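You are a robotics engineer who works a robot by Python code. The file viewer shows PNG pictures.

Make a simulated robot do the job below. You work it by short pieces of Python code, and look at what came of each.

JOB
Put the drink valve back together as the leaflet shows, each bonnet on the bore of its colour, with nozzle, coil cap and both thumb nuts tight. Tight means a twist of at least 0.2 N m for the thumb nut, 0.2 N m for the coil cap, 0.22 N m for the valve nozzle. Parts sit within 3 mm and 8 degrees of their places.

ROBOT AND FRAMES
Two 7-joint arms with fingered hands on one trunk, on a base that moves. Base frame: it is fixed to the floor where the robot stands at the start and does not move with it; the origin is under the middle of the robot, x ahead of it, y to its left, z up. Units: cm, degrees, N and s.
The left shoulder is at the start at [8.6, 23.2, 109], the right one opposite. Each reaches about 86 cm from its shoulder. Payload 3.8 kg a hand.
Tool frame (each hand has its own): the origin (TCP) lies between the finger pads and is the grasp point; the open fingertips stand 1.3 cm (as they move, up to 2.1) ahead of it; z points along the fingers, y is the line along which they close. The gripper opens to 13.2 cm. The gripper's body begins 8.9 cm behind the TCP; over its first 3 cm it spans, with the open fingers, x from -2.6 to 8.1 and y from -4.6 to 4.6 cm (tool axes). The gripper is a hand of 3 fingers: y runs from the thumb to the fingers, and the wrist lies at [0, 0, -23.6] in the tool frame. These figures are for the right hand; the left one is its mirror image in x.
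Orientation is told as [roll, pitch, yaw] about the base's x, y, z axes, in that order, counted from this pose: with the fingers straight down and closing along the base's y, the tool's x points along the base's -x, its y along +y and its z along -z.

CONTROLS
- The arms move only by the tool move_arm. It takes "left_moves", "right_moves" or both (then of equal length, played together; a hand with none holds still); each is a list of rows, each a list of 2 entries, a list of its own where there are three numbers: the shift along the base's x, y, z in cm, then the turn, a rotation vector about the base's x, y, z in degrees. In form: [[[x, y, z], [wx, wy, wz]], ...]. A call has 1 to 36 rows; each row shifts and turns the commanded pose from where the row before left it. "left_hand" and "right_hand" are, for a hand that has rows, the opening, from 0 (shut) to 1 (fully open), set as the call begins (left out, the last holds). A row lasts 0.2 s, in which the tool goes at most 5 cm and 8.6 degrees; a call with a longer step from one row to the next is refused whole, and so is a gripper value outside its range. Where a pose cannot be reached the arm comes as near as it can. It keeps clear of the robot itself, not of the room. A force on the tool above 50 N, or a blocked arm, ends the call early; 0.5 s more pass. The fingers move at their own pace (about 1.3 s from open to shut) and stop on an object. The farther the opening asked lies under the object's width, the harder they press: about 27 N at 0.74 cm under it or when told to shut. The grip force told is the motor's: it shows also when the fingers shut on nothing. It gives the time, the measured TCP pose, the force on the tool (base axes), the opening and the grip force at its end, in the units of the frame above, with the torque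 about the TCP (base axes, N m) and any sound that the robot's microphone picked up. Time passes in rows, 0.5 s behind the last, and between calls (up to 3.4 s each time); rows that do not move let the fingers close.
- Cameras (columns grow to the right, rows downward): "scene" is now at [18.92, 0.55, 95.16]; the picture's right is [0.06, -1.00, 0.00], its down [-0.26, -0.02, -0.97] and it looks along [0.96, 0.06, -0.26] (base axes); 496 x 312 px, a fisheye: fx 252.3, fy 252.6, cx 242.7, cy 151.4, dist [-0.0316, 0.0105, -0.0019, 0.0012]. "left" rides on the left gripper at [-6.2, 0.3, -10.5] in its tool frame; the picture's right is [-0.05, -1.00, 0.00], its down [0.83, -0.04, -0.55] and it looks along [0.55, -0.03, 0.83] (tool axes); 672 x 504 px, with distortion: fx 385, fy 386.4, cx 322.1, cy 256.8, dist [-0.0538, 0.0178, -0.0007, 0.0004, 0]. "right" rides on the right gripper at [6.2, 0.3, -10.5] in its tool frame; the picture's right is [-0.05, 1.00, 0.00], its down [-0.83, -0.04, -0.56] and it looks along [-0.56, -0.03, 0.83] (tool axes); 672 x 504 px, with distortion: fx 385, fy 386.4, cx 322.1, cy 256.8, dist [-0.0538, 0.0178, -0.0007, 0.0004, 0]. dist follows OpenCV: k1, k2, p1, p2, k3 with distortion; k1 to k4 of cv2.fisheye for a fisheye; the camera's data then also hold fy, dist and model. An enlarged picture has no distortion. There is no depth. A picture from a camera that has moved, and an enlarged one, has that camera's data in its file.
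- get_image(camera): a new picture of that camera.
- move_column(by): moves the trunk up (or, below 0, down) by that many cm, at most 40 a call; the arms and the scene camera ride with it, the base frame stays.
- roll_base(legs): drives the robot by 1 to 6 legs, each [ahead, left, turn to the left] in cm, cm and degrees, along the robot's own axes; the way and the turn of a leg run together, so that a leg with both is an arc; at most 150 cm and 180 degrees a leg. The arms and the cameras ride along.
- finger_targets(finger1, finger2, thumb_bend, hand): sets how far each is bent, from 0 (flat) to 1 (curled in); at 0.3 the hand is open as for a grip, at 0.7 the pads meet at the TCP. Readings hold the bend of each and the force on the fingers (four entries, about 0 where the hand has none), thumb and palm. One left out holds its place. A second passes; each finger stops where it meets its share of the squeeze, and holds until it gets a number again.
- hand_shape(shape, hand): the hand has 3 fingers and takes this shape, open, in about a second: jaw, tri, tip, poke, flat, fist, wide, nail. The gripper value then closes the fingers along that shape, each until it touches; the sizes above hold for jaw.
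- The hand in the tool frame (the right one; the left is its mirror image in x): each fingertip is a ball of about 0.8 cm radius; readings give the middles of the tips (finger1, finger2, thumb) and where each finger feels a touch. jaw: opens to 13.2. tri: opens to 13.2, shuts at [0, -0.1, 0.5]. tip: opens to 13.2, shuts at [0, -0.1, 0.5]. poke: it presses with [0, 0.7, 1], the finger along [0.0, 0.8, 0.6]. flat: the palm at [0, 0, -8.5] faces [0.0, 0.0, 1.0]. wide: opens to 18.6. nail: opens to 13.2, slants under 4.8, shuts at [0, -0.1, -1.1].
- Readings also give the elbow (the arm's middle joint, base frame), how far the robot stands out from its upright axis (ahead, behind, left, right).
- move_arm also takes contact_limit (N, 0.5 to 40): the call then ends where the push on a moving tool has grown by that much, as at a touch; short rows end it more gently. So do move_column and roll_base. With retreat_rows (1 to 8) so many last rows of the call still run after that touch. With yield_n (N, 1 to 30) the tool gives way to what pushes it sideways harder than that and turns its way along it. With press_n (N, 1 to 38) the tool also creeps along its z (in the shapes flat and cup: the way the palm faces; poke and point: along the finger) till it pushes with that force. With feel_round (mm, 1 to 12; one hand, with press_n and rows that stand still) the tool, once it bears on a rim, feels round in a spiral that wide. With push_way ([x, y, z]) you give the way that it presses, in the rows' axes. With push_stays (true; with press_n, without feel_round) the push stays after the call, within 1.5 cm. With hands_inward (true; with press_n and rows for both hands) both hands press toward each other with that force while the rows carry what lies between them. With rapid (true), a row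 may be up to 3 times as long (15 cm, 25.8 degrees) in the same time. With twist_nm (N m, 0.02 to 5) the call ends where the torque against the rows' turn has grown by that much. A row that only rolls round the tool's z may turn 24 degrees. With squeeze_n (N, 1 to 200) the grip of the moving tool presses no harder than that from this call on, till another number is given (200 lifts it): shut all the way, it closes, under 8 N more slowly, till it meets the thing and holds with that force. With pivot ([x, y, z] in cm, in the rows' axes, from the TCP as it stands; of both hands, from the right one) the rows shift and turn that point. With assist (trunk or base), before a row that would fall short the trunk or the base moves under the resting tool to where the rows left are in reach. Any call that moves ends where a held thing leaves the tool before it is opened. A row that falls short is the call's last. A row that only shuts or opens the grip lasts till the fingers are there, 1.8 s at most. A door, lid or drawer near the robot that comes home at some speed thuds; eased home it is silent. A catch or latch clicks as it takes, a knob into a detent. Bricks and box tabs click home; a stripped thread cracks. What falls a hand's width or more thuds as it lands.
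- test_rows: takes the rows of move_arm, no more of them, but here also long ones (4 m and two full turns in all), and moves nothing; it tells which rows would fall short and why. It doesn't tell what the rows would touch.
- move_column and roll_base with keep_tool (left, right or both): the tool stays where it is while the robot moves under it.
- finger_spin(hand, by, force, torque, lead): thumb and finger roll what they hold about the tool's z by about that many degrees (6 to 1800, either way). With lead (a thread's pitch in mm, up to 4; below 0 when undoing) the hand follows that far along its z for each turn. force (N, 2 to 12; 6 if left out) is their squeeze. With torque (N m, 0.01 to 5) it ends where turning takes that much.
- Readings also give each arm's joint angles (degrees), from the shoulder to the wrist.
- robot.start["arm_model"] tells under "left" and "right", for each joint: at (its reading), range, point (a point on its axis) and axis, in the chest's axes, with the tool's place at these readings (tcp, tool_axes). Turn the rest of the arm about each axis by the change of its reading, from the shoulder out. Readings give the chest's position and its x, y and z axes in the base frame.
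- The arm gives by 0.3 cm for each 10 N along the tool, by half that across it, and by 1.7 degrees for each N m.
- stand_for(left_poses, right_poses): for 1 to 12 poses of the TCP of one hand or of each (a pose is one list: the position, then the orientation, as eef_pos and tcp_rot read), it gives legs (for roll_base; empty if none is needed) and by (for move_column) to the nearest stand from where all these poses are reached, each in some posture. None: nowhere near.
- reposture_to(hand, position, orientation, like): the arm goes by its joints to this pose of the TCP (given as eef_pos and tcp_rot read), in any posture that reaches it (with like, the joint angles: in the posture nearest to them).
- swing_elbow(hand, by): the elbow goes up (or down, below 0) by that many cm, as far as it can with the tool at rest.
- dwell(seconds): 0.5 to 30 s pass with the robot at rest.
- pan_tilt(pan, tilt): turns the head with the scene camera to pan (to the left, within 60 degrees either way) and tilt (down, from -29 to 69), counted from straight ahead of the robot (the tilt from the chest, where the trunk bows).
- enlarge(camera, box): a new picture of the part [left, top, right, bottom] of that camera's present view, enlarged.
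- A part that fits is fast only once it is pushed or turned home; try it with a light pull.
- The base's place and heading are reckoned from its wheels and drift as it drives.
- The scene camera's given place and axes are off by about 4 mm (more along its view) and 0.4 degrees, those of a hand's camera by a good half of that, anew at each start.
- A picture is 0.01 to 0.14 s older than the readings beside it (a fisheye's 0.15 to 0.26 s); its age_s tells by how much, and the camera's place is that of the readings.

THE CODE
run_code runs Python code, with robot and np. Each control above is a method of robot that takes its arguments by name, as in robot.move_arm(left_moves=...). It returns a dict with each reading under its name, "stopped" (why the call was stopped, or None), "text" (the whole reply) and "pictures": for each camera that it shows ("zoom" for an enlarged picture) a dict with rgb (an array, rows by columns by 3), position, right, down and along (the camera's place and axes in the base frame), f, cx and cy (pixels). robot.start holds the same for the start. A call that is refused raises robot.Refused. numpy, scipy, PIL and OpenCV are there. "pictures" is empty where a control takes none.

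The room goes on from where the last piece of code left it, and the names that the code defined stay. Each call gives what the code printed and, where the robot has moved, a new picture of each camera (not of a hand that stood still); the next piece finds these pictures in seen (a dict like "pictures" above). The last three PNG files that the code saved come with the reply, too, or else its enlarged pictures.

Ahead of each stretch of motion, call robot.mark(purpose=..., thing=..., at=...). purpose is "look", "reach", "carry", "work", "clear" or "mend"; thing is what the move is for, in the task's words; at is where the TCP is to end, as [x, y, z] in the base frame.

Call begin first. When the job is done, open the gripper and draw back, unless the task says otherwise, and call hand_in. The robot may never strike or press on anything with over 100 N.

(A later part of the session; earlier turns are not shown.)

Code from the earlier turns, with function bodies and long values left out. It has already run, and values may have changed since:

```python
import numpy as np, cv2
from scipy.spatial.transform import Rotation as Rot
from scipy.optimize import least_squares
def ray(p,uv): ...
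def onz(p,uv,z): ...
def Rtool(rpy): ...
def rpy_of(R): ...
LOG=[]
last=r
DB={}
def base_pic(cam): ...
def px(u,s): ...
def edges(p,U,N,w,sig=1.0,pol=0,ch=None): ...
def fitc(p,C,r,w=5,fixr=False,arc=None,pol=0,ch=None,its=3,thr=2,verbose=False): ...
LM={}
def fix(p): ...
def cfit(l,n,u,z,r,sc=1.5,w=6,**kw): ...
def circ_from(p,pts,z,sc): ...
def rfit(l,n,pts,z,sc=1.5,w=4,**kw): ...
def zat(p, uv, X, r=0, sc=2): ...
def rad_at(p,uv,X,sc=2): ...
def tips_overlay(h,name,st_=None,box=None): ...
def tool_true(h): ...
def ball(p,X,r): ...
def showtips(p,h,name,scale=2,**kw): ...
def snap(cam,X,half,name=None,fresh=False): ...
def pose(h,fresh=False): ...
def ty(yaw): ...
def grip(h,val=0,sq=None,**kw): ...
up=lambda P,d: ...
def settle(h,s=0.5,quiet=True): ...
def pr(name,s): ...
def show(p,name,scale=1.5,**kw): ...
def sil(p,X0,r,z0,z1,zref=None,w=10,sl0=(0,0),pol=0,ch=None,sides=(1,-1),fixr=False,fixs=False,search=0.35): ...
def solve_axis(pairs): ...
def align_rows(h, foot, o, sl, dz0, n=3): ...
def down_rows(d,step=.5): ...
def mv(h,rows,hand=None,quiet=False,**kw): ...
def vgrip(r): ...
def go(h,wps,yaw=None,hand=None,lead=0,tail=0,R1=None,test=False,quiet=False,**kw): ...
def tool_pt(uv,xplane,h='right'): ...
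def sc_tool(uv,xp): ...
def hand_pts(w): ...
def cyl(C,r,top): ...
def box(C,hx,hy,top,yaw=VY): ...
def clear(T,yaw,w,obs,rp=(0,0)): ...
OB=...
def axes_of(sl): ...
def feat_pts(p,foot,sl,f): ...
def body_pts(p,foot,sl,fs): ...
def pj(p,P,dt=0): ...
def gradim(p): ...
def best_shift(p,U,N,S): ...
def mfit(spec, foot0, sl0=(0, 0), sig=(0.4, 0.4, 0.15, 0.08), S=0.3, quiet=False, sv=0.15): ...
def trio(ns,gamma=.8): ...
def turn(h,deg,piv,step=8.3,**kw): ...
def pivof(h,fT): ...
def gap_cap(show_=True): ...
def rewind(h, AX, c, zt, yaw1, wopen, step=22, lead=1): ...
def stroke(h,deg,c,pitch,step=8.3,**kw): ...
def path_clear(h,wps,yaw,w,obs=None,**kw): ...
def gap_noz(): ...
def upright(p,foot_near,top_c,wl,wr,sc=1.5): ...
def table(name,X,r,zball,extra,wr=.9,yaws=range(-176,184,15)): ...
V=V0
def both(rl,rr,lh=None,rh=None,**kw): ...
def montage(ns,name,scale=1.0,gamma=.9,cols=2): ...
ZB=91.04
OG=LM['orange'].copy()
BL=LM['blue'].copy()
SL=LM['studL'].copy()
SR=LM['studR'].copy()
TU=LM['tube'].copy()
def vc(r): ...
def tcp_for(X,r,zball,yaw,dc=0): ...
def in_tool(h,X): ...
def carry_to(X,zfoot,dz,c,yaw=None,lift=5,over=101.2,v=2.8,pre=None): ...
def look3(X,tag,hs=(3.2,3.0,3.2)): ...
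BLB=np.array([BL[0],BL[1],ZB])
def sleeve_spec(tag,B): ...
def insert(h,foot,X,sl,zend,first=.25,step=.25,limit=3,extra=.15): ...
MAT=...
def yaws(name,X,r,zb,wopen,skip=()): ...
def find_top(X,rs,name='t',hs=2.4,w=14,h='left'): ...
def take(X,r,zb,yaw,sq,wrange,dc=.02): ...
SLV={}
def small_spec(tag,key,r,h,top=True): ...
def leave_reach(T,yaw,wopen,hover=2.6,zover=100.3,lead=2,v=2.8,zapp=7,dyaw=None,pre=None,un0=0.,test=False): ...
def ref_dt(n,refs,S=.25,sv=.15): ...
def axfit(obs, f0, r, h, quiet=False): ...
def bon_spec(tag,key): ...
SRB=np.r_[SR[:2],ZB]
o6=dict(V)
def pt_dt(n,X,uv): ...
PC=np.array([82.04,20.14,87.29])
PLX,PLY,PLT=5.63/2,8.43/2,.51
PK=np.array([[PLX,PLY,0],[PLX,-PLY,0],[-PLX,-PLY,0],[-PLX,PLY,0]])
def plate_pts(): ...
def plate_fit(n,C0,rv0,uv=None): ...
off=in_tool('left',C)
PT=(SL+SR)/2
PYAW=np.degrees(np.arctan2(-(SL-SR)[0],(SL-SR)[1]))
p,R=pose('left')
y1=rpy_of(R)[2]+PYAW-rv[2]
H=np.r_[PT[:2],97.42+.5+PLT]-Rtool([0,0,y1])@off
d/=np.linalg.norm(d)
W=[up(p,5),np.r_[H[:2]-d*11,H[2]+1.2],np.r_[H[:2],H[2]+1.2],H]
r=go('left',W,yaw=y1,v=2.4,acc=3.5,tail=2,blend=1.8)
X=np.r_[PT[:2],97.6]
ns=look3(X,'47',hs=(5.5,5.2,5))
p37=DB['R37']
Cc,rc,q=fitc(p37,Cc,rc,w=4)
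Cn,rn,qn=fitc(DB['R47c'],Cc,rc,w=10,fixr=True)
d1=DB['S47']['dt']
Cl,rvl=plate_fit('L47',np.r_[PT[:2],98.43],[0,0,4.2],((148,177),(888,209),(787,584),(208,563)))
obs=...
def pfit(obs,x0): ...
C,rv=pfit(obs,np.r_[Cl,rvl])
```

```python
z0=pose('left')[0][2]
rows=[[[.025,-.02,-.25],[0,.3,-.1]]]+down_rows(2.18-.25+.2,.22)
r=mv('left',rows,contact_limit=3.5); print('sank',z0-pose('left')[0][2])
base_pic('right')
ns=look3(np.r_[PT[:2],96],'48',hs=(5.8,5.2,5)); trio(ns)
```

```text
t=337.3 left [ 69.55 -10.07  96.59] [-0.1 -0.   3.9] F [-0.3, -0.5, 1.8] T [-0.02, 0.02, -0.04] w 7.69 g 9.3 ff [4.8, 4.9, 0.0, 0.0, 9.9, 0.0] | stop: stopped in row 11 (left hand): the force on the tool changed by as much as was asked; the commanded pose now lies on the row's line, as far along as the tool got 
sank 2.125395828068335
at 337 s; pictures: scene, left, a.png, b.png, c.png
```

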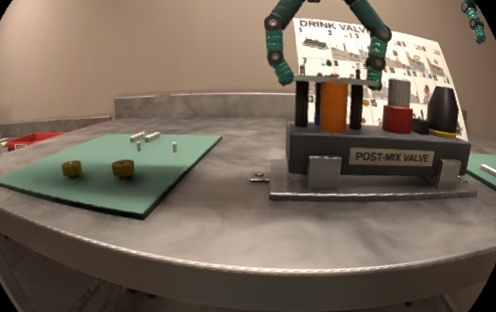

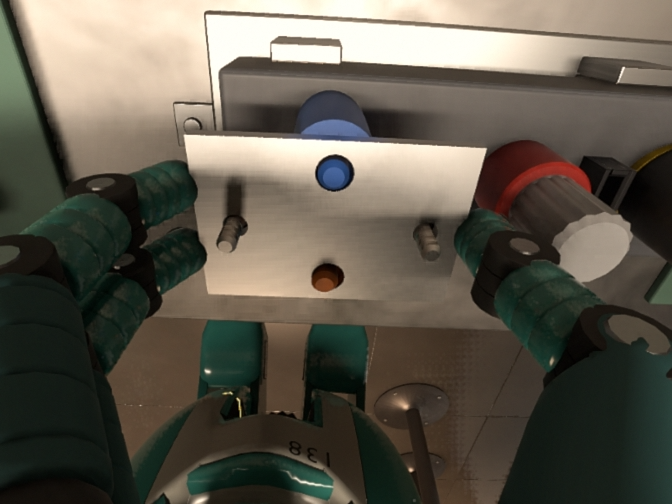

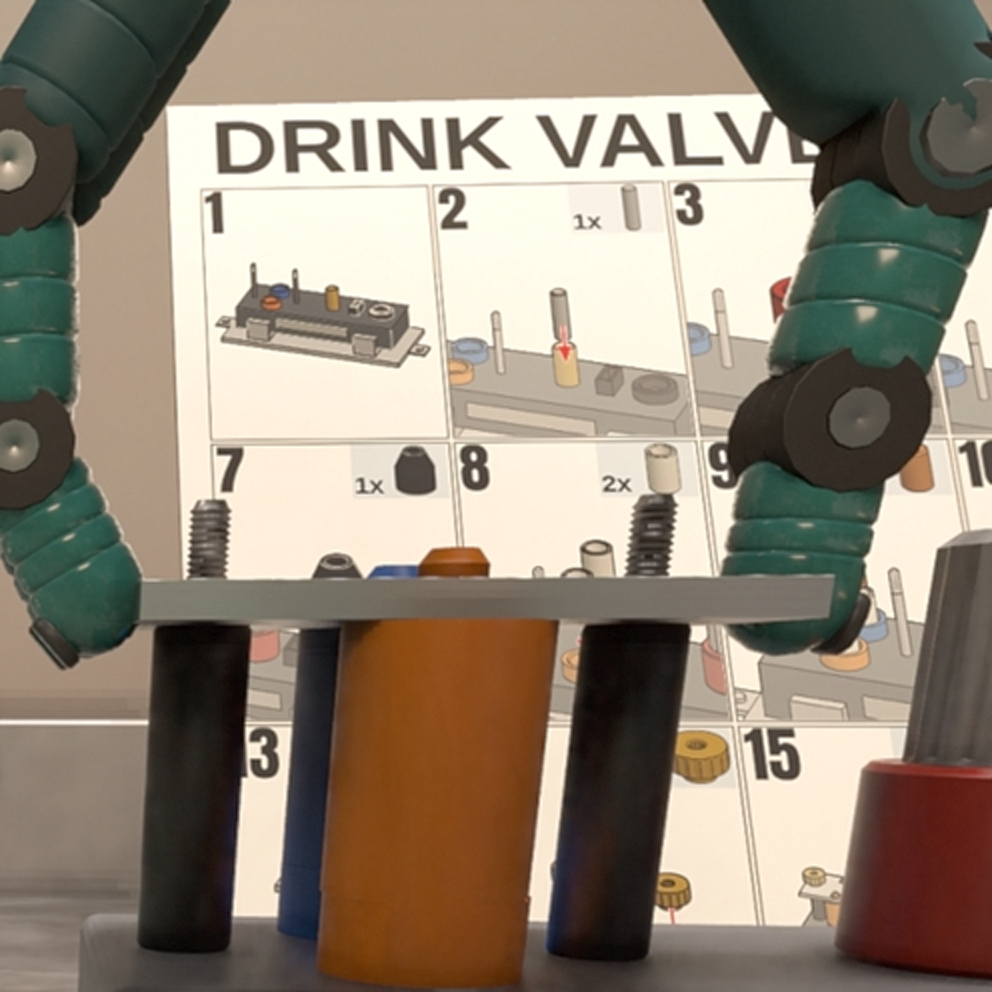

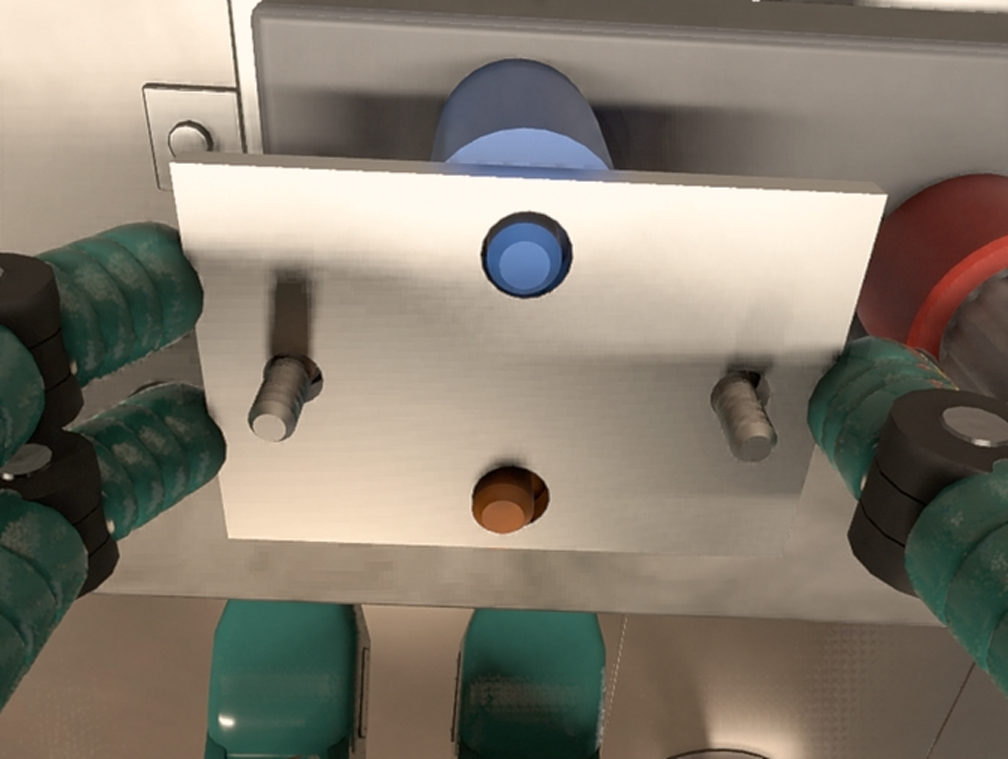

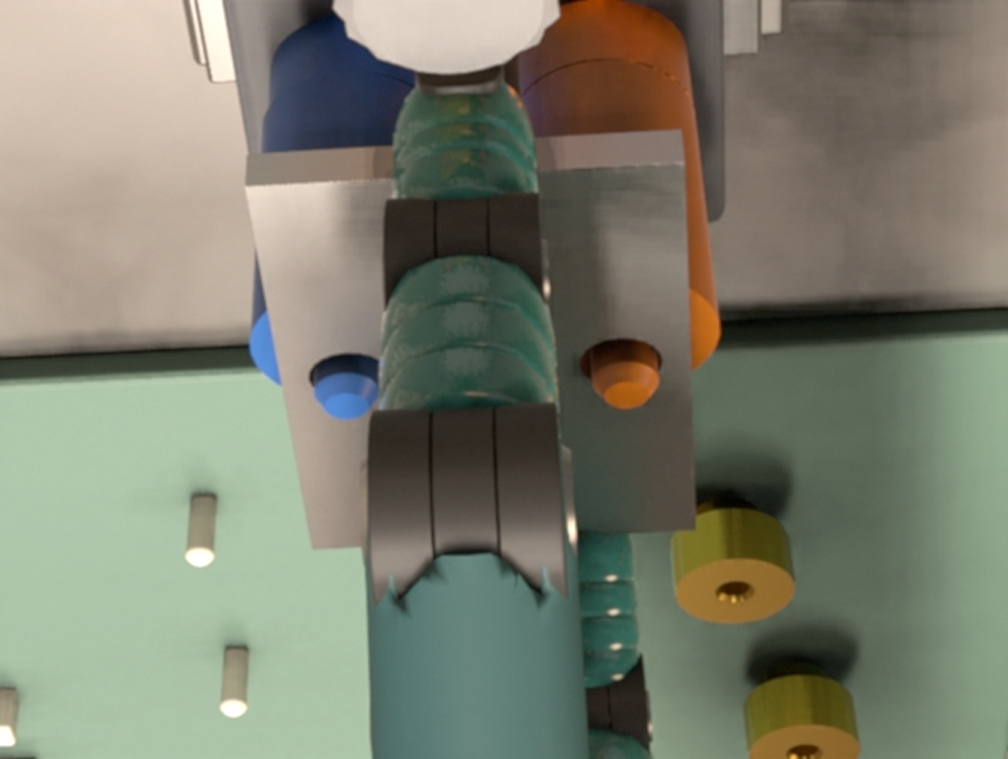

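```python
prev=None
for s in LOG:
    if s['time_s']>175: break
    key=(tuple(np.round(s['right_eef_pos'],1)),round(s['right_tcp_rot'][2]))
    if key!=prev and s['time_s']>35: print(round(s['time_s'],1),s['right_eef_pos'],s['right_tcp_rot'],'w',s['right_width'],'g',s['right_grasp_force'],'F',s['right_contact_force'],'T',s['right_torque'],'q7',s['right_joint angles'][6],(s['stopped'] or '')[:60])
    prev=key
print(last['left_joint angles'])
```

```text
35.1 [70.2, -18.37, 93.36] [-0.2, 0.2, 93.5] w 2.85 g 8.3 F [-0.3, -0.9, 2.9] T [0.0, 0.02, -0.01] q7 -102.7 
39.7 [65.89, -43.36, 91.12] [-0.1, 0.2, 93.6] w 4.08 g 0.1 F [-0.6, 1.5, 0.6] T [-0.01, 0.05, 0.01] q7 -139.6 
41.4 [65.98, -43.28, 88.57] [0.0, -0.6, 93.4] w 4.08 g 0.0 F [0.5, 0.7, 0.0] T [0.0, -0.02, 0.0] q7 -139.7 
43.0 [65.99, -43.28, 88.58] [0.0, -0.5, 93.5] w 1.84 g 7.4 F [0.0, -0.3, -0.4] T [-0.01, 0.03, 0.01] q7 -139.7 
46.5 [70.3, -18.32, 99.2] [0.3, -0.2, 137.9] w 1.84 g 7.5 F [0.2, 0.3, -0.1] T [0.01, 0.01, -0.02] q7 -147.5 
49.0 [70.24, -18.24, 96.98] [2.1, -0.2, 137.7] w 1.84 g 8.1 F [2.4, -1.3, 0.1] T [-0.05, -0.01, 0.02] q7 -147.3 stopped in row 10 (right hand): the force on the tool change
52.9 [70.08, -18.53, 96.8] [2.4, -0.4, 13.7] w 2.06 g 13.9 F [2.7, -0.2, 4.9] T [-0.01, 0.0, 0.03] q7 -24.8 
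57.7 [70.05, -18.05, 96.73] [2.4, -0.1, -168.2] w 2.02 g 14.3 F [3.2, -1.0, 3.4] T [-0.04, -0.03, 0.02] q7 157.7 
63.3 [70.04, -18.18, 96.63] [0.0, -0.3, 153.3] w 2.89 g 0.1 F [0.1, 0.4, 0.1] T [0.01, 0.0, -0.01] q7 -161.8 
64.5 [70.17, -18.24, 96.51] [0.1, -0.2, 153.1] w 1.75 g 14.4 F [-0.4, 0.7, -0.6] T [-0.02, 0.02, -0.03] q7 -161.6 
69.7 [70.04, -18.1, 96.41] [0.0, 0.0, -175.3] w 1.57 g 13.9 F [0.8, 1.0, 3.3] T [-0.02, -0.01, 0.04] q7 162.0 
74.6 [70.09, -18.25, 96.77] [-0.1, -0.2, 153.5] w 2.82 g 0.1 F [0.1, 0.0, -0.7] T [-0.01, 0.0, 0.02] q7 -162.1 
75.5 [70.19, -18.23, 96.6] [-0.1, -0.3, 153.2] w 1.75 g 16.0 F [-0.8, 1.2, 0.4] T [-0.01, 0.02, 0.0] q7 -161.9 
81.5 [70.06, -18.09, 96.65] [-0.4, -0.5, -174.7] w 1.78 g 15.9 F [-1.5, 1.5, -0.4] T [0.01, -0.01, 0.02] q7 161.0 
85.1 [70.19, -18.69, 96.76] [0.2, 0.4, 12.3] w 3.07 g 0.1 F [-0.2, 0.1, -0.4] T [0.0, -0.02, 0.01] q7 -23.3 
86.2 [70.25, -18.77, 96.65] [0.2, 0.5, 12.0] w 1.95 g 16.5 F [-0.1, 0.8, 0.0] T [0.02, 0.01, 0.01] q7 -23.0 
94.2 [69.99, -18.16, 96.74] [0.3, -0.1, -147.2] w 1.88 g 23.8 F [-0.7, 0.9, -1.3] T [-0.01, 0.01, 0.16] q7 134.6 
96.7 [70.02, -18.17, 96.7] [0.0, 0.0, -162.1] w 1.91 g 24.2 F [-3.1, 1.3, -0.4] T [-0.02, 0.04, 0.31] q7 148.9 
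99.9 [70.11, -18.25, 99.3] [0.1, 0.0, -162.6] w 3.13 g 0.0 F [-0.6, -0.4, -0.1] T [-0.03, -0.02, -0.02] q7 148.5 
102.8 [72.1, -38.17, 89.56] [-0.1, 0.0, -176.3] w 5.5 g 0.1 F [-0.3, -0.1, 0.1] T [0.0, 0.01, -0.01] q7 135.0 
104.4 [72.05, -38.35, 87.4] [-0.1, 0.0, -176.3] w 5.5 g 0.0 F [-0.3, 0.6, -0.1] T [0.02, -0.02, 0.0] q7 135.0 
105.9 [72.06, -38.33, 87.4] [-0.1, 0.0, -176.3] w 3.72 g 4.8 F [-0.5, 0.2, -0.6] T [-0.01, -0.01, 0.01] q7 135.0 
110.1 [70.34, -25.18, 93.54] [0.4, 0.1, -86.6] w 3.68 g 4.9 F [-0.5, -0.8, 0.8] T [0.01, 0.0, -0.02] q7 66.8 
112.3 [70.59, -25.26, 92.5] [-0.1, 0.4, -86.6] w 3.68 g 4.9 F [0.7, 0.3, 1.0] T [0.0, 0.0, 0.02] q7 66.5 stopped in row 8 (right hand): the force on the tool changed
114.9 [70.44, -25.26, 95.01] [-0.1, 0.4, -86.6] w 4.57 g 0.0 F [0.4, 0.3, -0.1] T [0.04, 0.01, 0.0] q7 66.0 
117.9 [67.06, -49.07, 90.7] [-0.2, 0.0, -86.0] w 4.24 g 0.0 F [0.4, -0.3, -0.7] T [-0.02, 0.01, -0.03] q7 27.9 
119.8 [67.08, -49.01, 88.17] [0.1, -0.1, -86.5] w 4.24 g 0.0 F [1.1, 0.7, 0.1] T [0.0, 0.02, 0.0] q7 29.2 
124.5 [70.33, -25.2, 94.85] [0.0, -0.2, -86.5] w 2.41 g 5.2 F [0.2, 0.0, -0.7] T [0.02, 0.0, -0.01] q7 66.4 
126.5 [70.33, -25.18, 94.19] [0.7, -1.3, -86.5] w 2.34 g 4.3 F [0.4, -0.5, 0.6] T [0.02, 0.0, -0.01] q7 67.8 stopped in row 8 (right hand): the force on the tool changed
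129.4 [70.4, -25.06, 93.5] [0.7, -1.3, -86.5] w 2.32 g 11.4 F [-1.0, 0.6, 0.8] T [0.02, 0.01, 0.0] q7 68.0 
131.3 [70.39, -25.09, 93.16] [0.7, -1.2, -86.4] w 2.25 g 16.0 F [-1.5, 1.6, 5.0] T [0.03, -0.02, 0.0] q7 68.0 
134.2 [70.44, -25.3, 93.33] [0.1, -0.2, -86.6] w 2.99 g 0.1 F [-0.3, 0.5, -0.6] T [0.02, 0.03, 0.02] q7 67.0 
136.3 [70.47, -25.16, 92.57] [0.2, -0.2, -86.5] w 3.23 g 0.1 F [0.8, 0.1, 3.3] T [0.01, 0.0, -0.02] q7 67.2 
138.2 [70.43, -25.15, 92.52] [0.2, -0.2, -86.5] w 3.16 g 5.0 F [-0.1, -1.8, 9.6] T [-0.01, 0.03, 0.0] q7 67.2 
143.2 [76.33, -46.93, 91.43] [-0.1, 0.3, -49.9] w 5.33 g 0.1 F [-0.7, -0.4, -0.2] T [0.0, 0.03, 0.02] q7 -9.8 
145.1 [76.29, -46.58, 88.66] [0.1, -0.2, -50.0] w 5.33 g 0.2 F [-0.6, 0.0, 0.2] T [0.01, -0.04, -0.02] q7 -8.3 
146.5 [76.23, -46.53, 88.76] [0.1, -0.2, -50.0] w 3.56 g 7.8 F [0.5, 0.6, -0.9] T [0.05, -0.02, 0.01] q7 -8.4 
152.8 [70.87, -25.09, 97.06] [0.0, -0.1, 143.1] w 3.56 g 7.9 F [-0.4, 1.1, -0.5] T [-0.01, -0.01, -0.01] q7 -162.5 
155.5 [70.74, -25.2, 94.67] [0.4, -0.1, 143.1] w 3.55 g 7.6 F [0.2, -0.6, -0.1] T [0.0, -0.02, 0.02] q7 -161.9 stopped in row 10 (right hand): the force on the tool change
160.8 [70.35, -25.09, 94.35] [0.8, 0.4, -55.0] w 3.38 g 12.5 F [-1.1, 6.0, 0.6] T [0.05, -0.03, -0.19] q7 36.3 stopped in row 22 (right hand): the torque grew by the amoun
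161.9 [70.35, -25.06, 94.33] [0.3, 0.4, -57.7] w 3.42 g 20.0 F [-1.4, 5.2, 0.3] T [0.05, -0.01, 0.06] q7 38.9 
162.8 [70.27, -25.01, 94.3] [0.6, 0.3, -61.5] w 3.41 g 19.6 F [-1.7, 4.9, 0.5] T [0.0, 0.01, 0.23] q7 42.9 
164.2 [70.38, -24.96, 94.33] [0.4, 0.2, -64.9] w 3.42 g 20.3 F [-0.7, 5.9, 0.8] T [0.02, -0.02, 0.41] q7 46.4 
174.0 [70.7, -35.33, 106.15] [0.2, -0.5, 92.9] w 4.78 g 0.1 F [-0.1, 0.0, 1.1] T [0.04, -0.01, 0.01] q7 -126.9 
[130.5, 37.9, -75.6, 93.3, -73.0, 92.8, -4.7]
at 337 s; pictures: none, as the robot has not moved
```

```python
pL,pS=DB['L30nb'],DB['S30nb']
Cn,rn,q=fitc(pL,np.r_[LM['nutB'][:2],87.47],1.27,w=14); Cn,rn,q=fitc(pL,Cn,rn,w=4); print('nutB',Cn,rn,q,'hole',fitc(pL,Cn,.42,w=5))
pS=DB['S30na']; pA=DB['L30na']; Ca,ra,q=fitc(pA,np.r_[LM['nutA'][:2],87.47],1.27,w=14); Ca,ra,q=fitc(pA,Ca,ra,w=4); print('nutA',Ca,ra,q)
print('top',zat(pS,(515,423),Ca),'knurl bottom',zat(pS,(538,638),Ca,1.3),'foot',zat(pS,(549,695),Ca,.68),'hub r',(rad_at(pS,(660,630),Ca)-rad_at(pS,(430,660),Ca))/2,'r',(rad_at(pS,(738,480),Ca)-rad_at(pS,(306,520),Ca))/2)
RN=1.3; print(vgrip(RN),vc(RN))
o7={'cap':V['cap'],'coil':V['coil'],'noz':V['noz'],'op':cyl(OG,.455,96.63),'bp':cyl(BL,.455,96.63),'plate':box(PT,PLX,PLY,96.2)}
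for nm,S_,oth in (('SR first',SR,{'studL':V['studL']}),('SL second',SL,{'nutR':cyl(SR,1.33,97.87)}),('SL first',SL,{'studR':V['studR']}),('SR second',SR,{'nutL':cyl(SL,1.33,97.87)})):
    oo={**o7,**oth}
    for zb in (97.45,97.6,97.75,98.0):
        print(nm,zb,[min(clear(tcp_for(S_,RN,zb,y),y,w,oo)+(y,) for y in range(0,360,5)) for w in (1.9,2.7)])
```

```text
nutB [61.552 17.724 87.47 ] 1.273 1.0 hole (array([61.55 , 17.721, 87.47 ]), 0.423, 0.94)
nutA [63.627 10.837 87.47 ] 1.273 1.0
top 87.572 knurl bottom 86.5 foot 85.878 hub r 0.6965 r 1.2865
(np.float64(0.23132729372477545), np.float64(2.1373454125504496)) 0.20383100419947525
SR first 97.45 [(0.25, 'plate', 0), (-0.01, 'op', 215)]
SR first 97.6 [(0.4, 'plate', 0), (0.1, 'op', 215)]
SR first 97.75 [(0.49, 'op', 215), (0.23, 'op', 215)]
SR first 98.0 [(0.67, 'bp', 150), (0.46, 'op', 215)]
SL second 97.45 [(0.25, 'plate', 25), (0.01, 'op', 335)]
SL second 97.6 [(0.4, 'plate', 25), (0.12, 'bp', 35)]
SL second 97.75 [(0.51, 'op', 330), (0.24, 'op', 335)]
SL second 98.0 [(0.68, 'op', 330), (0.47, 'bp', 35)]
SL first 97.45 [(0.25, 'plate', 25), (0.01, 'op', 335)]
SL first 97.6 [(0.4, 'plate', 25), (0.12, 'bp', 35)]
SL first 97.75 [(0.51, 'op', 330), (0.24, 'op', 335)]
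SL first 98.0 [(0.68, 'op', 330), (0.47, 'bp', 35)]
SR second 97.45 [(0.25, 'plate', 0), (-0.01, 'op', 215)]
SR second 97.6 [(0.4, 'plate', 0), (0.1, 'op', 215)]
SR second 97.75 [(0.49, 'op', 215), (0.23, 'op', 215)]
SR second 98.0 [(0.67, 'bp', 150), (0.46, 'op', 215)]
at 337 s; pictures: none, as the robot has not moved
```

```python
RN=1.28; HN=1.69
X=np.array([63.63,10.84,87.47]); YN=90.
T=tcp_for(X,RN,X[2]-.35,YN)
p,R=pose('left'); print(clear(p,4,9.2,{k:o7[k] for k in('cap','coil')}))
robot.mark(purpose='reach',thing='first thumb nut',at=T.round(1).tolist())
r=leave_reach(T,YN,9.2,zapp=7.,hover=2.8,zover=100.6,lead=2)
base_pic('right')
snap('scene',np.r_[PT[:2],95],5.5,'S49v'); show(DB['S49v'],'b.png',2,gamma=.8)
snap('right',np.r_[PT[:2],96],5,'R49'); show(DB['R49'],'c.png',1.5,gamma=.8)
pS=snap('scene',X-[0,0,.6],2.5,'S49')
f=find_top(X,[(0,1.273,None),(0,.423,None)],hs=2.6); show(DB['t'],'a.png',1.5,gamma=.7);
```

```text
(0.54, 'cap')
t=342.1 left [63.71 11.06 90.32] [ 0.4  0.1 89.5] F [0.0, -0.4, 0.5] T [0.02, 0.0, 0.01] w 9.05 g 0.1 ff [0.1, 0.0, 0.0, 0.1, 0.0, 0.0] | stop: None 
foot [63.668 11.015 87.47 ] +- [0. 0. 0.] tilt [-0.  0.] +- [0. 0.]
 q [('t', 'part', 1.0)] dcam [[-0.0, -0.0, -0.0]]
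moved [0.04 0.18 0.  ]
at 342 s; pictures: scene, left, b.png, c.png, a.png
```

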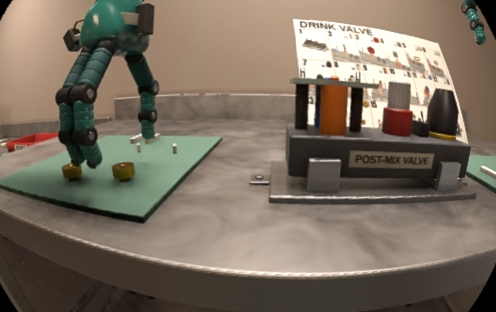

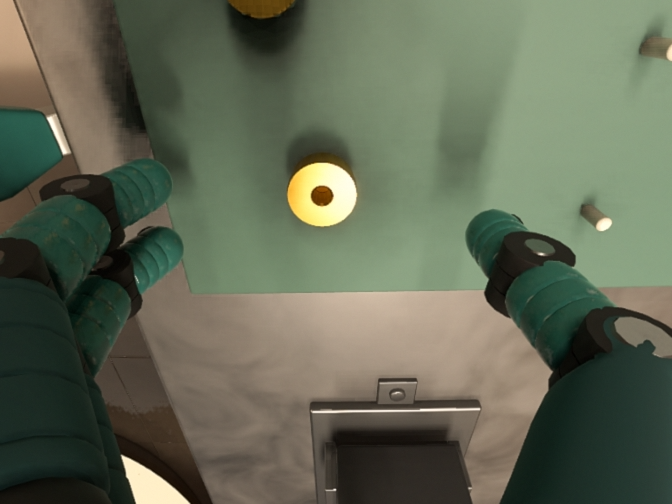

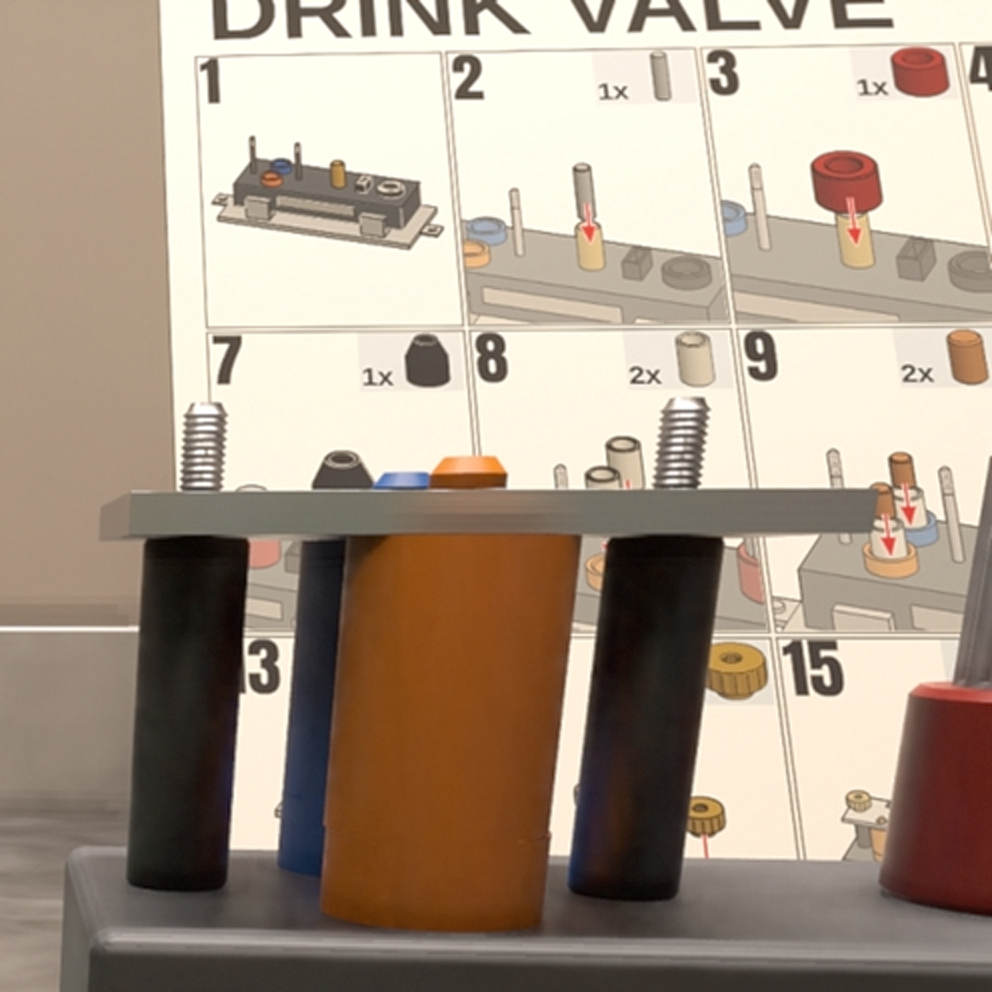

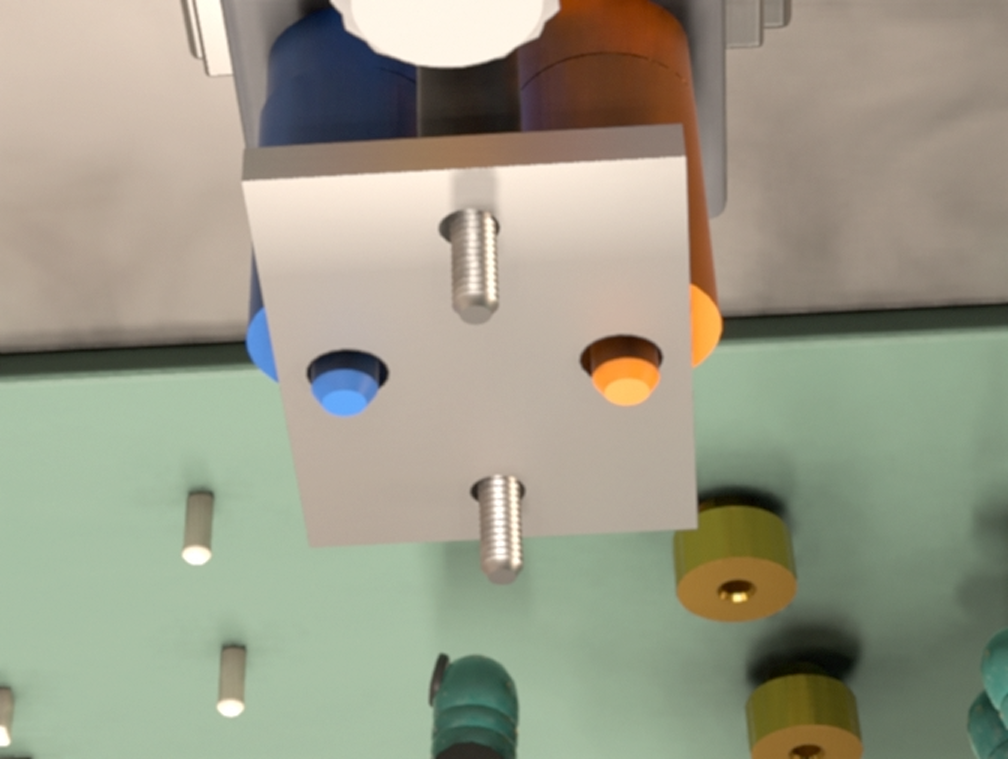

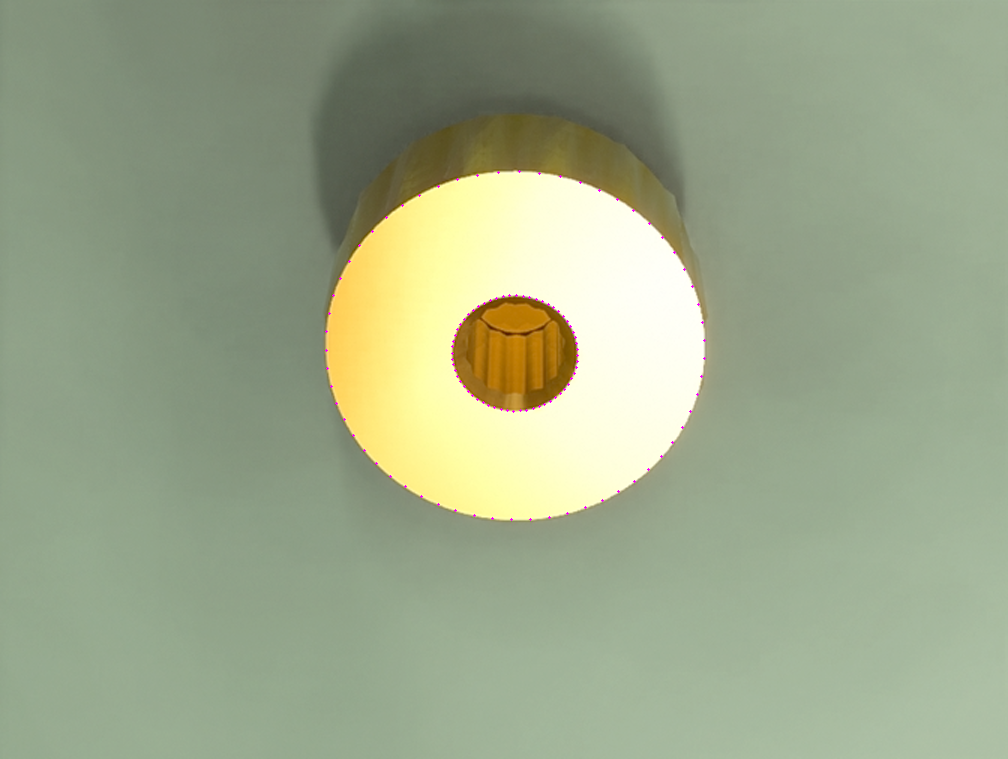

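```python
Xp=f.copy()
T=tcp_for(Xp,RN,Xp[2]-.36,YN)
r=go('left',[T],yaw=YN,v=.5,acc=1.5,hand=3.2/13.2,contact_limit=2.5); assert not r['stopped']
r=grip('left',0,6); dz=pose('left')[0][2]-(Xp[2]-HN); print(dz)
pL=snap('left',Xp,2.6,'t2'); C,rr,q=fitc(pL,Xp,.423,w=14); print(C,rr,q,in_tool('left',C).round(2)); show(pL,'a.png',1.5,gamma=.8);
snap('scene',Xp-[0,0,.5],3,'t3'); show(DB['t3'],'b.png',2,gamma=.8);
```

```text
t=344.2 left [63.95 10.8  87.65] [-0.   0.  90.1] F [0.0, -0.6, 0.4] T [-0.01, 0.02, 0.01] w 3.32 g 0.1 ff [0.1, 0.1, 0.0, 0.0, 0.0, 0.1] | stop: None 
t=345.7 left [63.96 10.81 87.65] [-0.1  0.  90.1] F [0.5, -0.3, -0.6] T [0.02, -0.03, -0.02] w 1.81 g 4.2 ff [2.1, 1.6, 0.0, 0.1, 3.8, 0.0] | stop: None 
  tips [[-1.2, 1.71, 0.48], [1.26, 1.48, 0.49], [-0.03, -1.93, 0.39]] [('left_touch', [[-0.86, 1.06, 0.57], [0.82, 1.01, 0.51], [-0.08, -1.16, 0.41]])]
1.8661788442634872
[63.644 11.    87.47 ] 0.426 0.21 [-0.19  0.32  0.18]
at 346 s; pictures: scene, left, a.png, b.png
```

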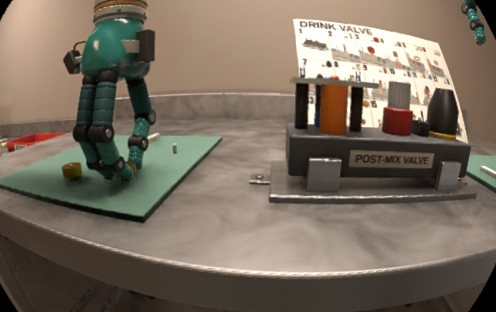

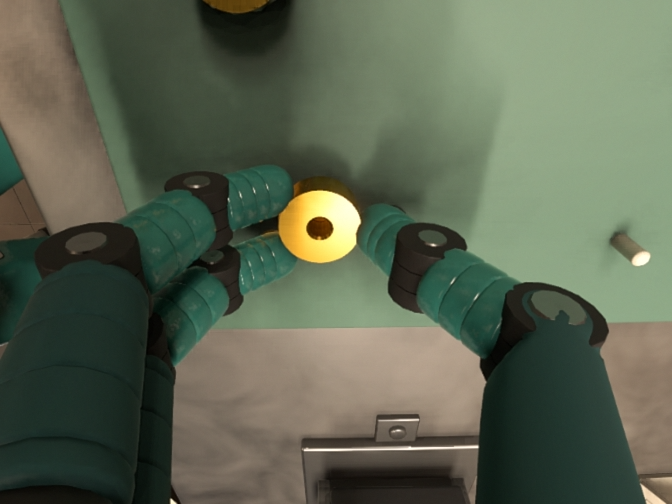

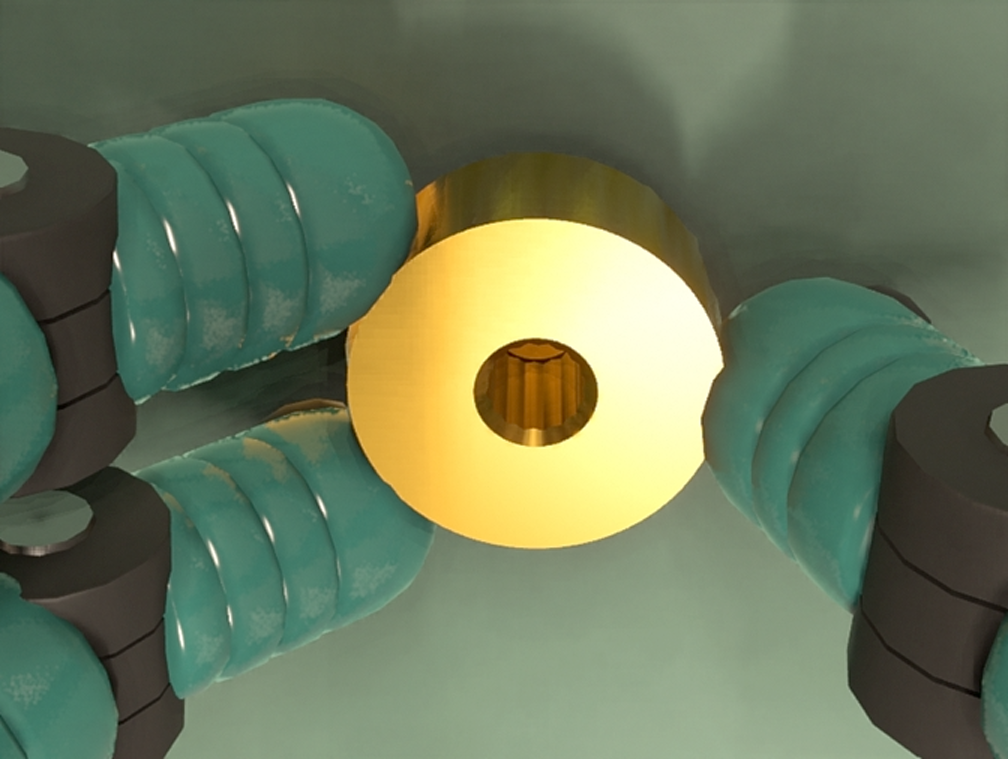

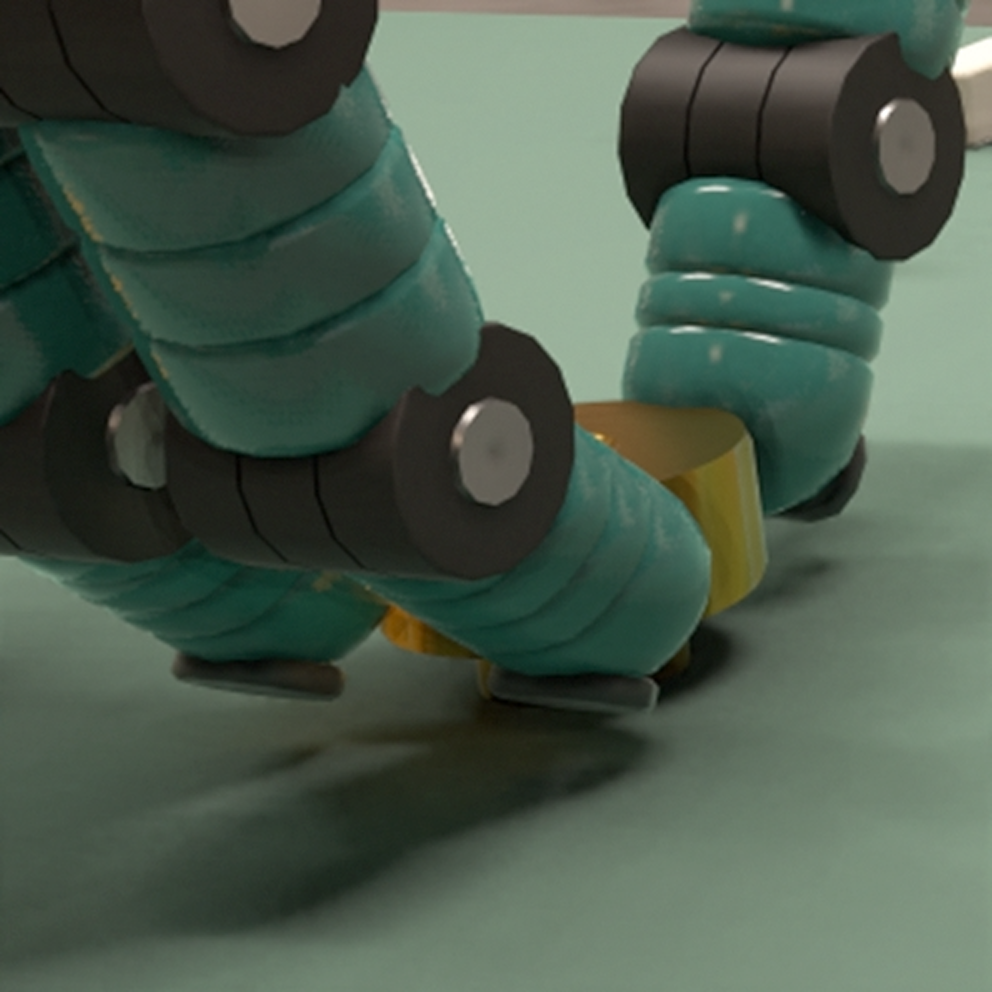

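```python
C,rr,q=fitc(pL,onz(pL,px((535,392),1.5),87.47),.423,w=5); off=in_tool('left',C-[0,0,HN]); print(C,rr,q,off.round(2))
MAT.pop('nutA')
p,R=pose('left'); Y0=166.
H=np.r_[SR[:2],97.42+.4]-Rtool([0,0,Y0])@off
d=(H-p)[:2]; d/=np.linalg.norm(d)
W=[up(p,4.5),np.r_[H[:2]-d*11,H[2]+1.2],np.r_[H[:2],H[2]+1.2],H]
kw=dict(yaw=Y0,v=2.8,tail=2,blend=1.8,rot_span=(1,3))
go('left',W,test=True,**kw)
path_clear('left',W,Y0,1.9,obs={**o7,'studL':V['studL'],'body':OB['body']},v=2.8,blend=1.8,rot_span=(1,3))
robot.mark(purpose='carry',thing='first thumb nut onto the right stud',at=(H-[0,0,1]).round(1).tolist())
r=go('left',W,**kw); base_pic('right'); print(r['left_joint angles'])
f0=np.r_[SR[:2],97.82]
ns=look3(f0+[0,0,.4],'50',hs=(2.8,3,3)); trio(ns)
```

```text
[63.866 10.9   87.47 ] 0.42 1.0 [-0.09  0.1   1.87]
17 every row is in reach
left fingertips at the last pose, as now bent (base frame): [[68.3, -14.4, 99.2], [70.7, -14.8, 99.2], [70.3, -11.2, 99.3]]
15 rows; min clearance (1.85, 'bp', [69.8, -13.2, 99.7], 166)
t=349.2 left [ 69.79 -13.23  99.69] [  0.1   0.  166. ] F [-0.4, -0.2, -0.7] T [-0.05, 0.02, 0.0] w 1.89 g 5.6 ff [2.6, 2.5, 0.0, 0.0, 4.9, 0.0] | stop: None 
[145.1, 34.1, -89.9, 85.5, -59.8, 85.0, 151.5]
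at 349 s; pictures: scene, left, a.png, b.png, c.png
```

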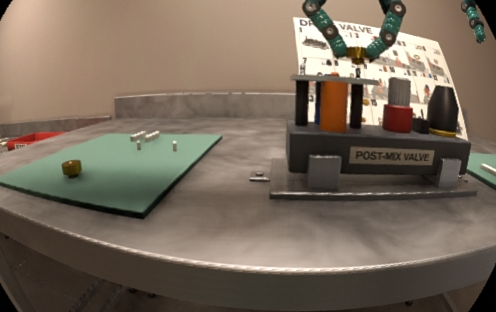

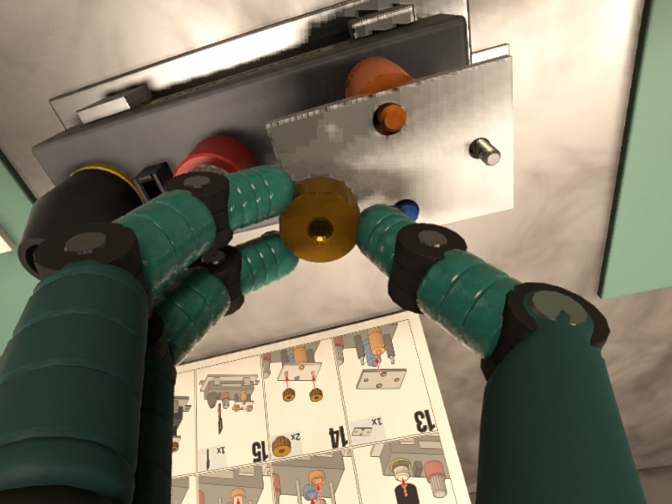

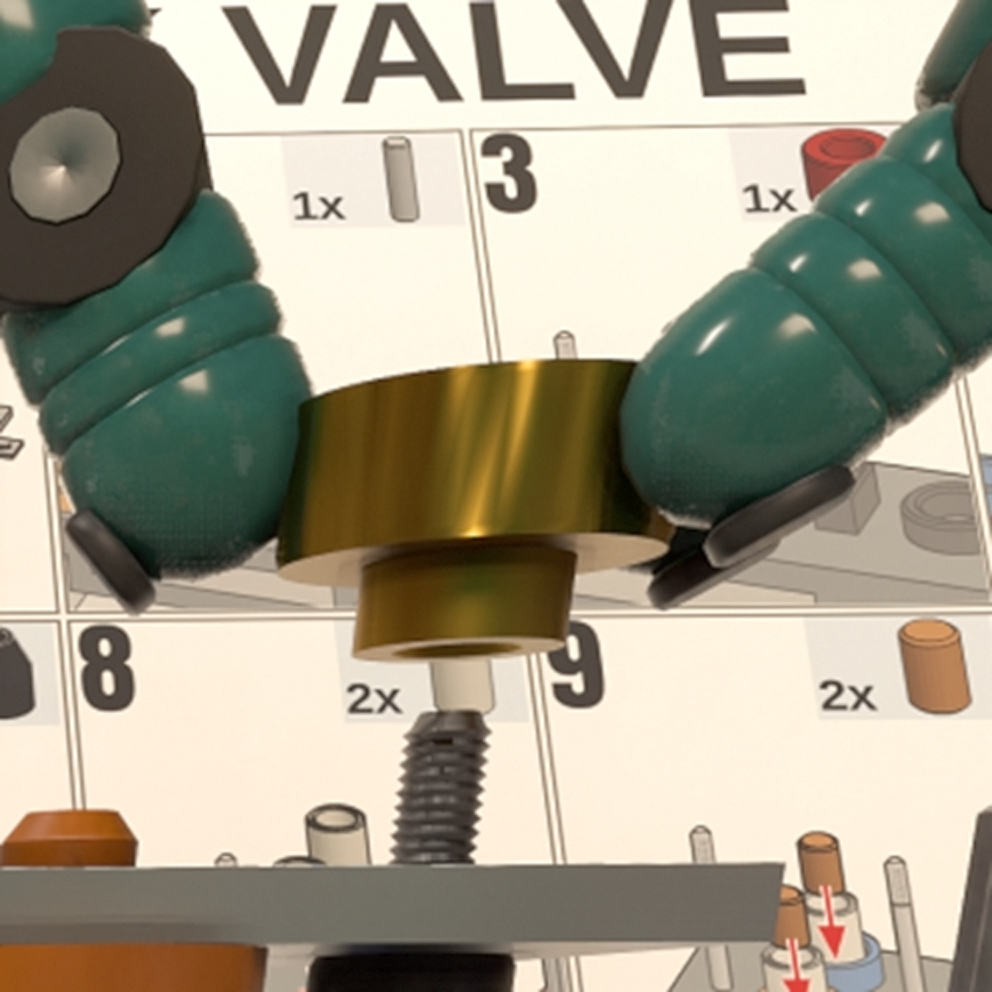

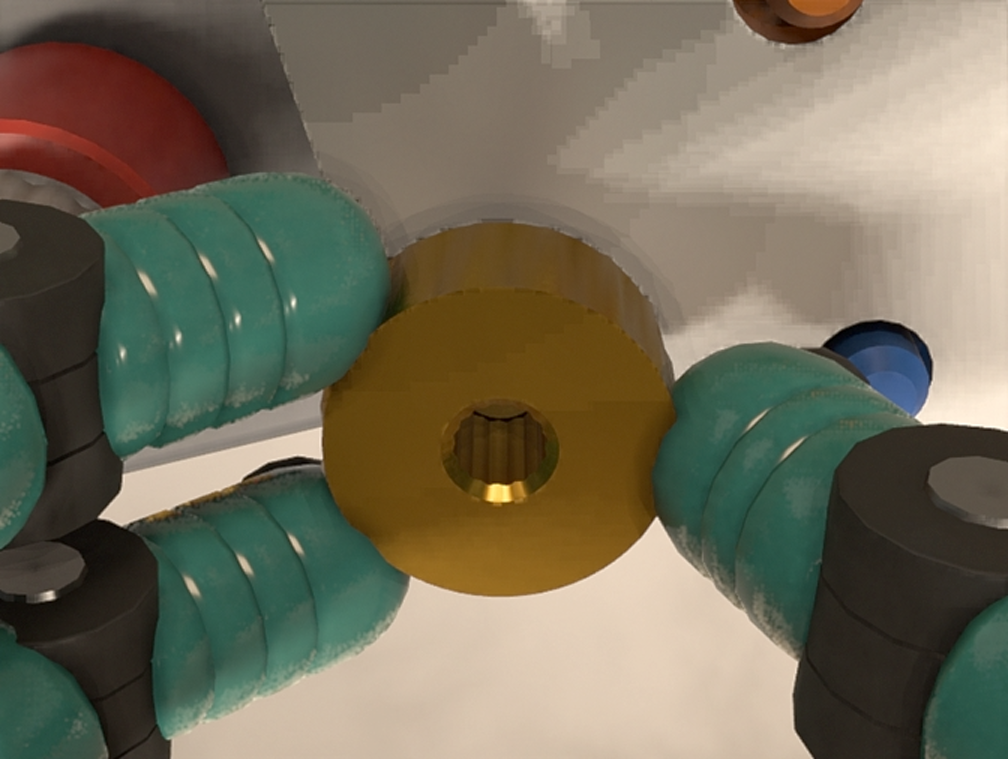

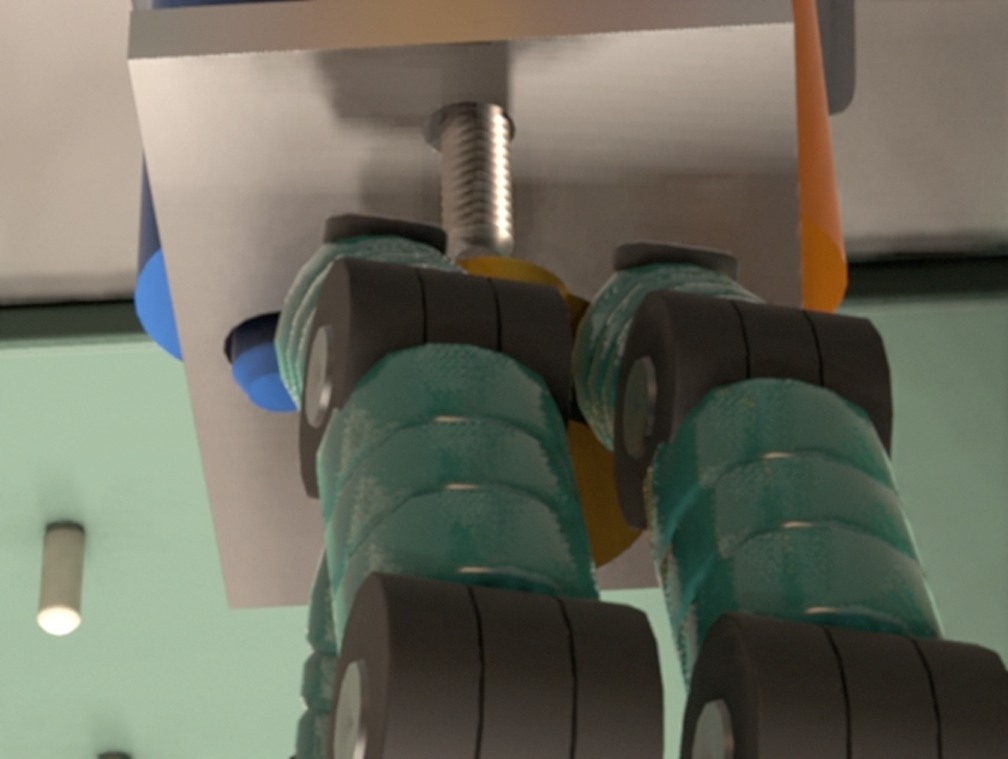

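```python
def tie(cam,X,r,name,half=1.2,w=14):
    p=snap(cam,X,half,name); C,_,q=fitc(p,X,r,w=w,fixr=True); o=p['position']; d=(C-o)/np.linalg.norm(C-o); v=np.array(X)-o
    dt=v-d*(v@d); print(name,'dt',dt.round(3),'q',q); return dt
dtL=tie('left',SL,.195,'L50s',w=30)
snap('right',np.r_[SLV['o'][:2],93.5]+[1.8,0,0],4,'R50c')
def nfit(tag,f0,dts,feats):
    x=np.r_[f0,0,0]
    for it,w in enumerate((10,5,3,2.5)):
        cor=[]
        for n in feats:
            p=DB[n]; P,T=body_pts(p,x[:3],x[3:],feats[n]); U=pj(p,P,dts[n]); d=pj(p,P+.01*T,dts[n])-U; N=np.c_[d[:,1],-d[:,0]];N/=np.linalg.norm(N,axis=1)[:,None]
            if it==0: U=U+best_shift(p,U,N,int(.25*p['f']/((P.mean(0)-p['position'])@p['along']))); w=4
            Ee,m=edges(p,U,N,w); cor.append((Ee,N,m>1.))
        def rs(x): return [((pj(DB[n],body_pts(DB[n],x[:3],x[3:],feats[n])[0],dts[n])-Ee)*N).sum(1)[ok] for n,(Ee,N,ok) in zip(feats,cor)]
        s=least_squares(lambda x:np.r_[np.concatenate(rs(x)),x[3:]/.1],x,loss='linear' if it==0 else 'cauchy',f_scale=.6); x=s.x
    for n in feats: DB[n]['ov']=[(body_pts(DB[n],x[:3],x[3:],feats[n])[0]-dts[n])[::2]]
    print('foot',x[:3].round(3),'tilt',np.degrees(x[3:]).round(2),[(n,round(float((abs(e)<1).sum()/len(c[2])),2)) for n,e,c in zip(feats,rs(x),cor)]); return x[:3],x[3:]
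pt_dt('S50',SR,(451,713))
feats={'S50':[('s',.7,.05,.5),('c',0,.7,[(-80,80),(100,260)]),('c',.62,1.285,[(-60,60)]),('c',HN,1.273,[(-50,40)])],
       'L50':[('c',HN,1.273,[(-50,60),(140,230)]),('c',HN,.423,[(0,360)]),('c',.62,1.285,[(-50,30)])]}
foot,sl=nfit('50',f0,{'S50':DB['S50']['dt'],'L50':dtL},feats); print((foot-SR).round(3))
ref_dt('R50',[(SRB,[('s',.3,5.35,6.1)])],sv=.05); DB['R50']['ov']=[body_pts(DB['R50'],foot,sl,[('c',0,.7,[(0,360)]),('c',.62,1.285,[(0,360)]),('c',HN,1.273,[(0,360)])])[0][::2]-DB['R50']['dt']]
trio(ns)
```

```text
L50s dt [-0.028  0.015 -0.007] q 0.19
S50 dt [-0.   -0.02 -0.05]
foot [ 69.647 -13.264  97.851] tilt [ 0.16 -0.45] [('S50', 0.46), ('L50', 0.92)]
[-0.084 -0.02   0.431]
R50 dt [-0.06 -0.01 -0.  ] q 0.48
at 349 s; pictures: a.png, b.png, c.png
```

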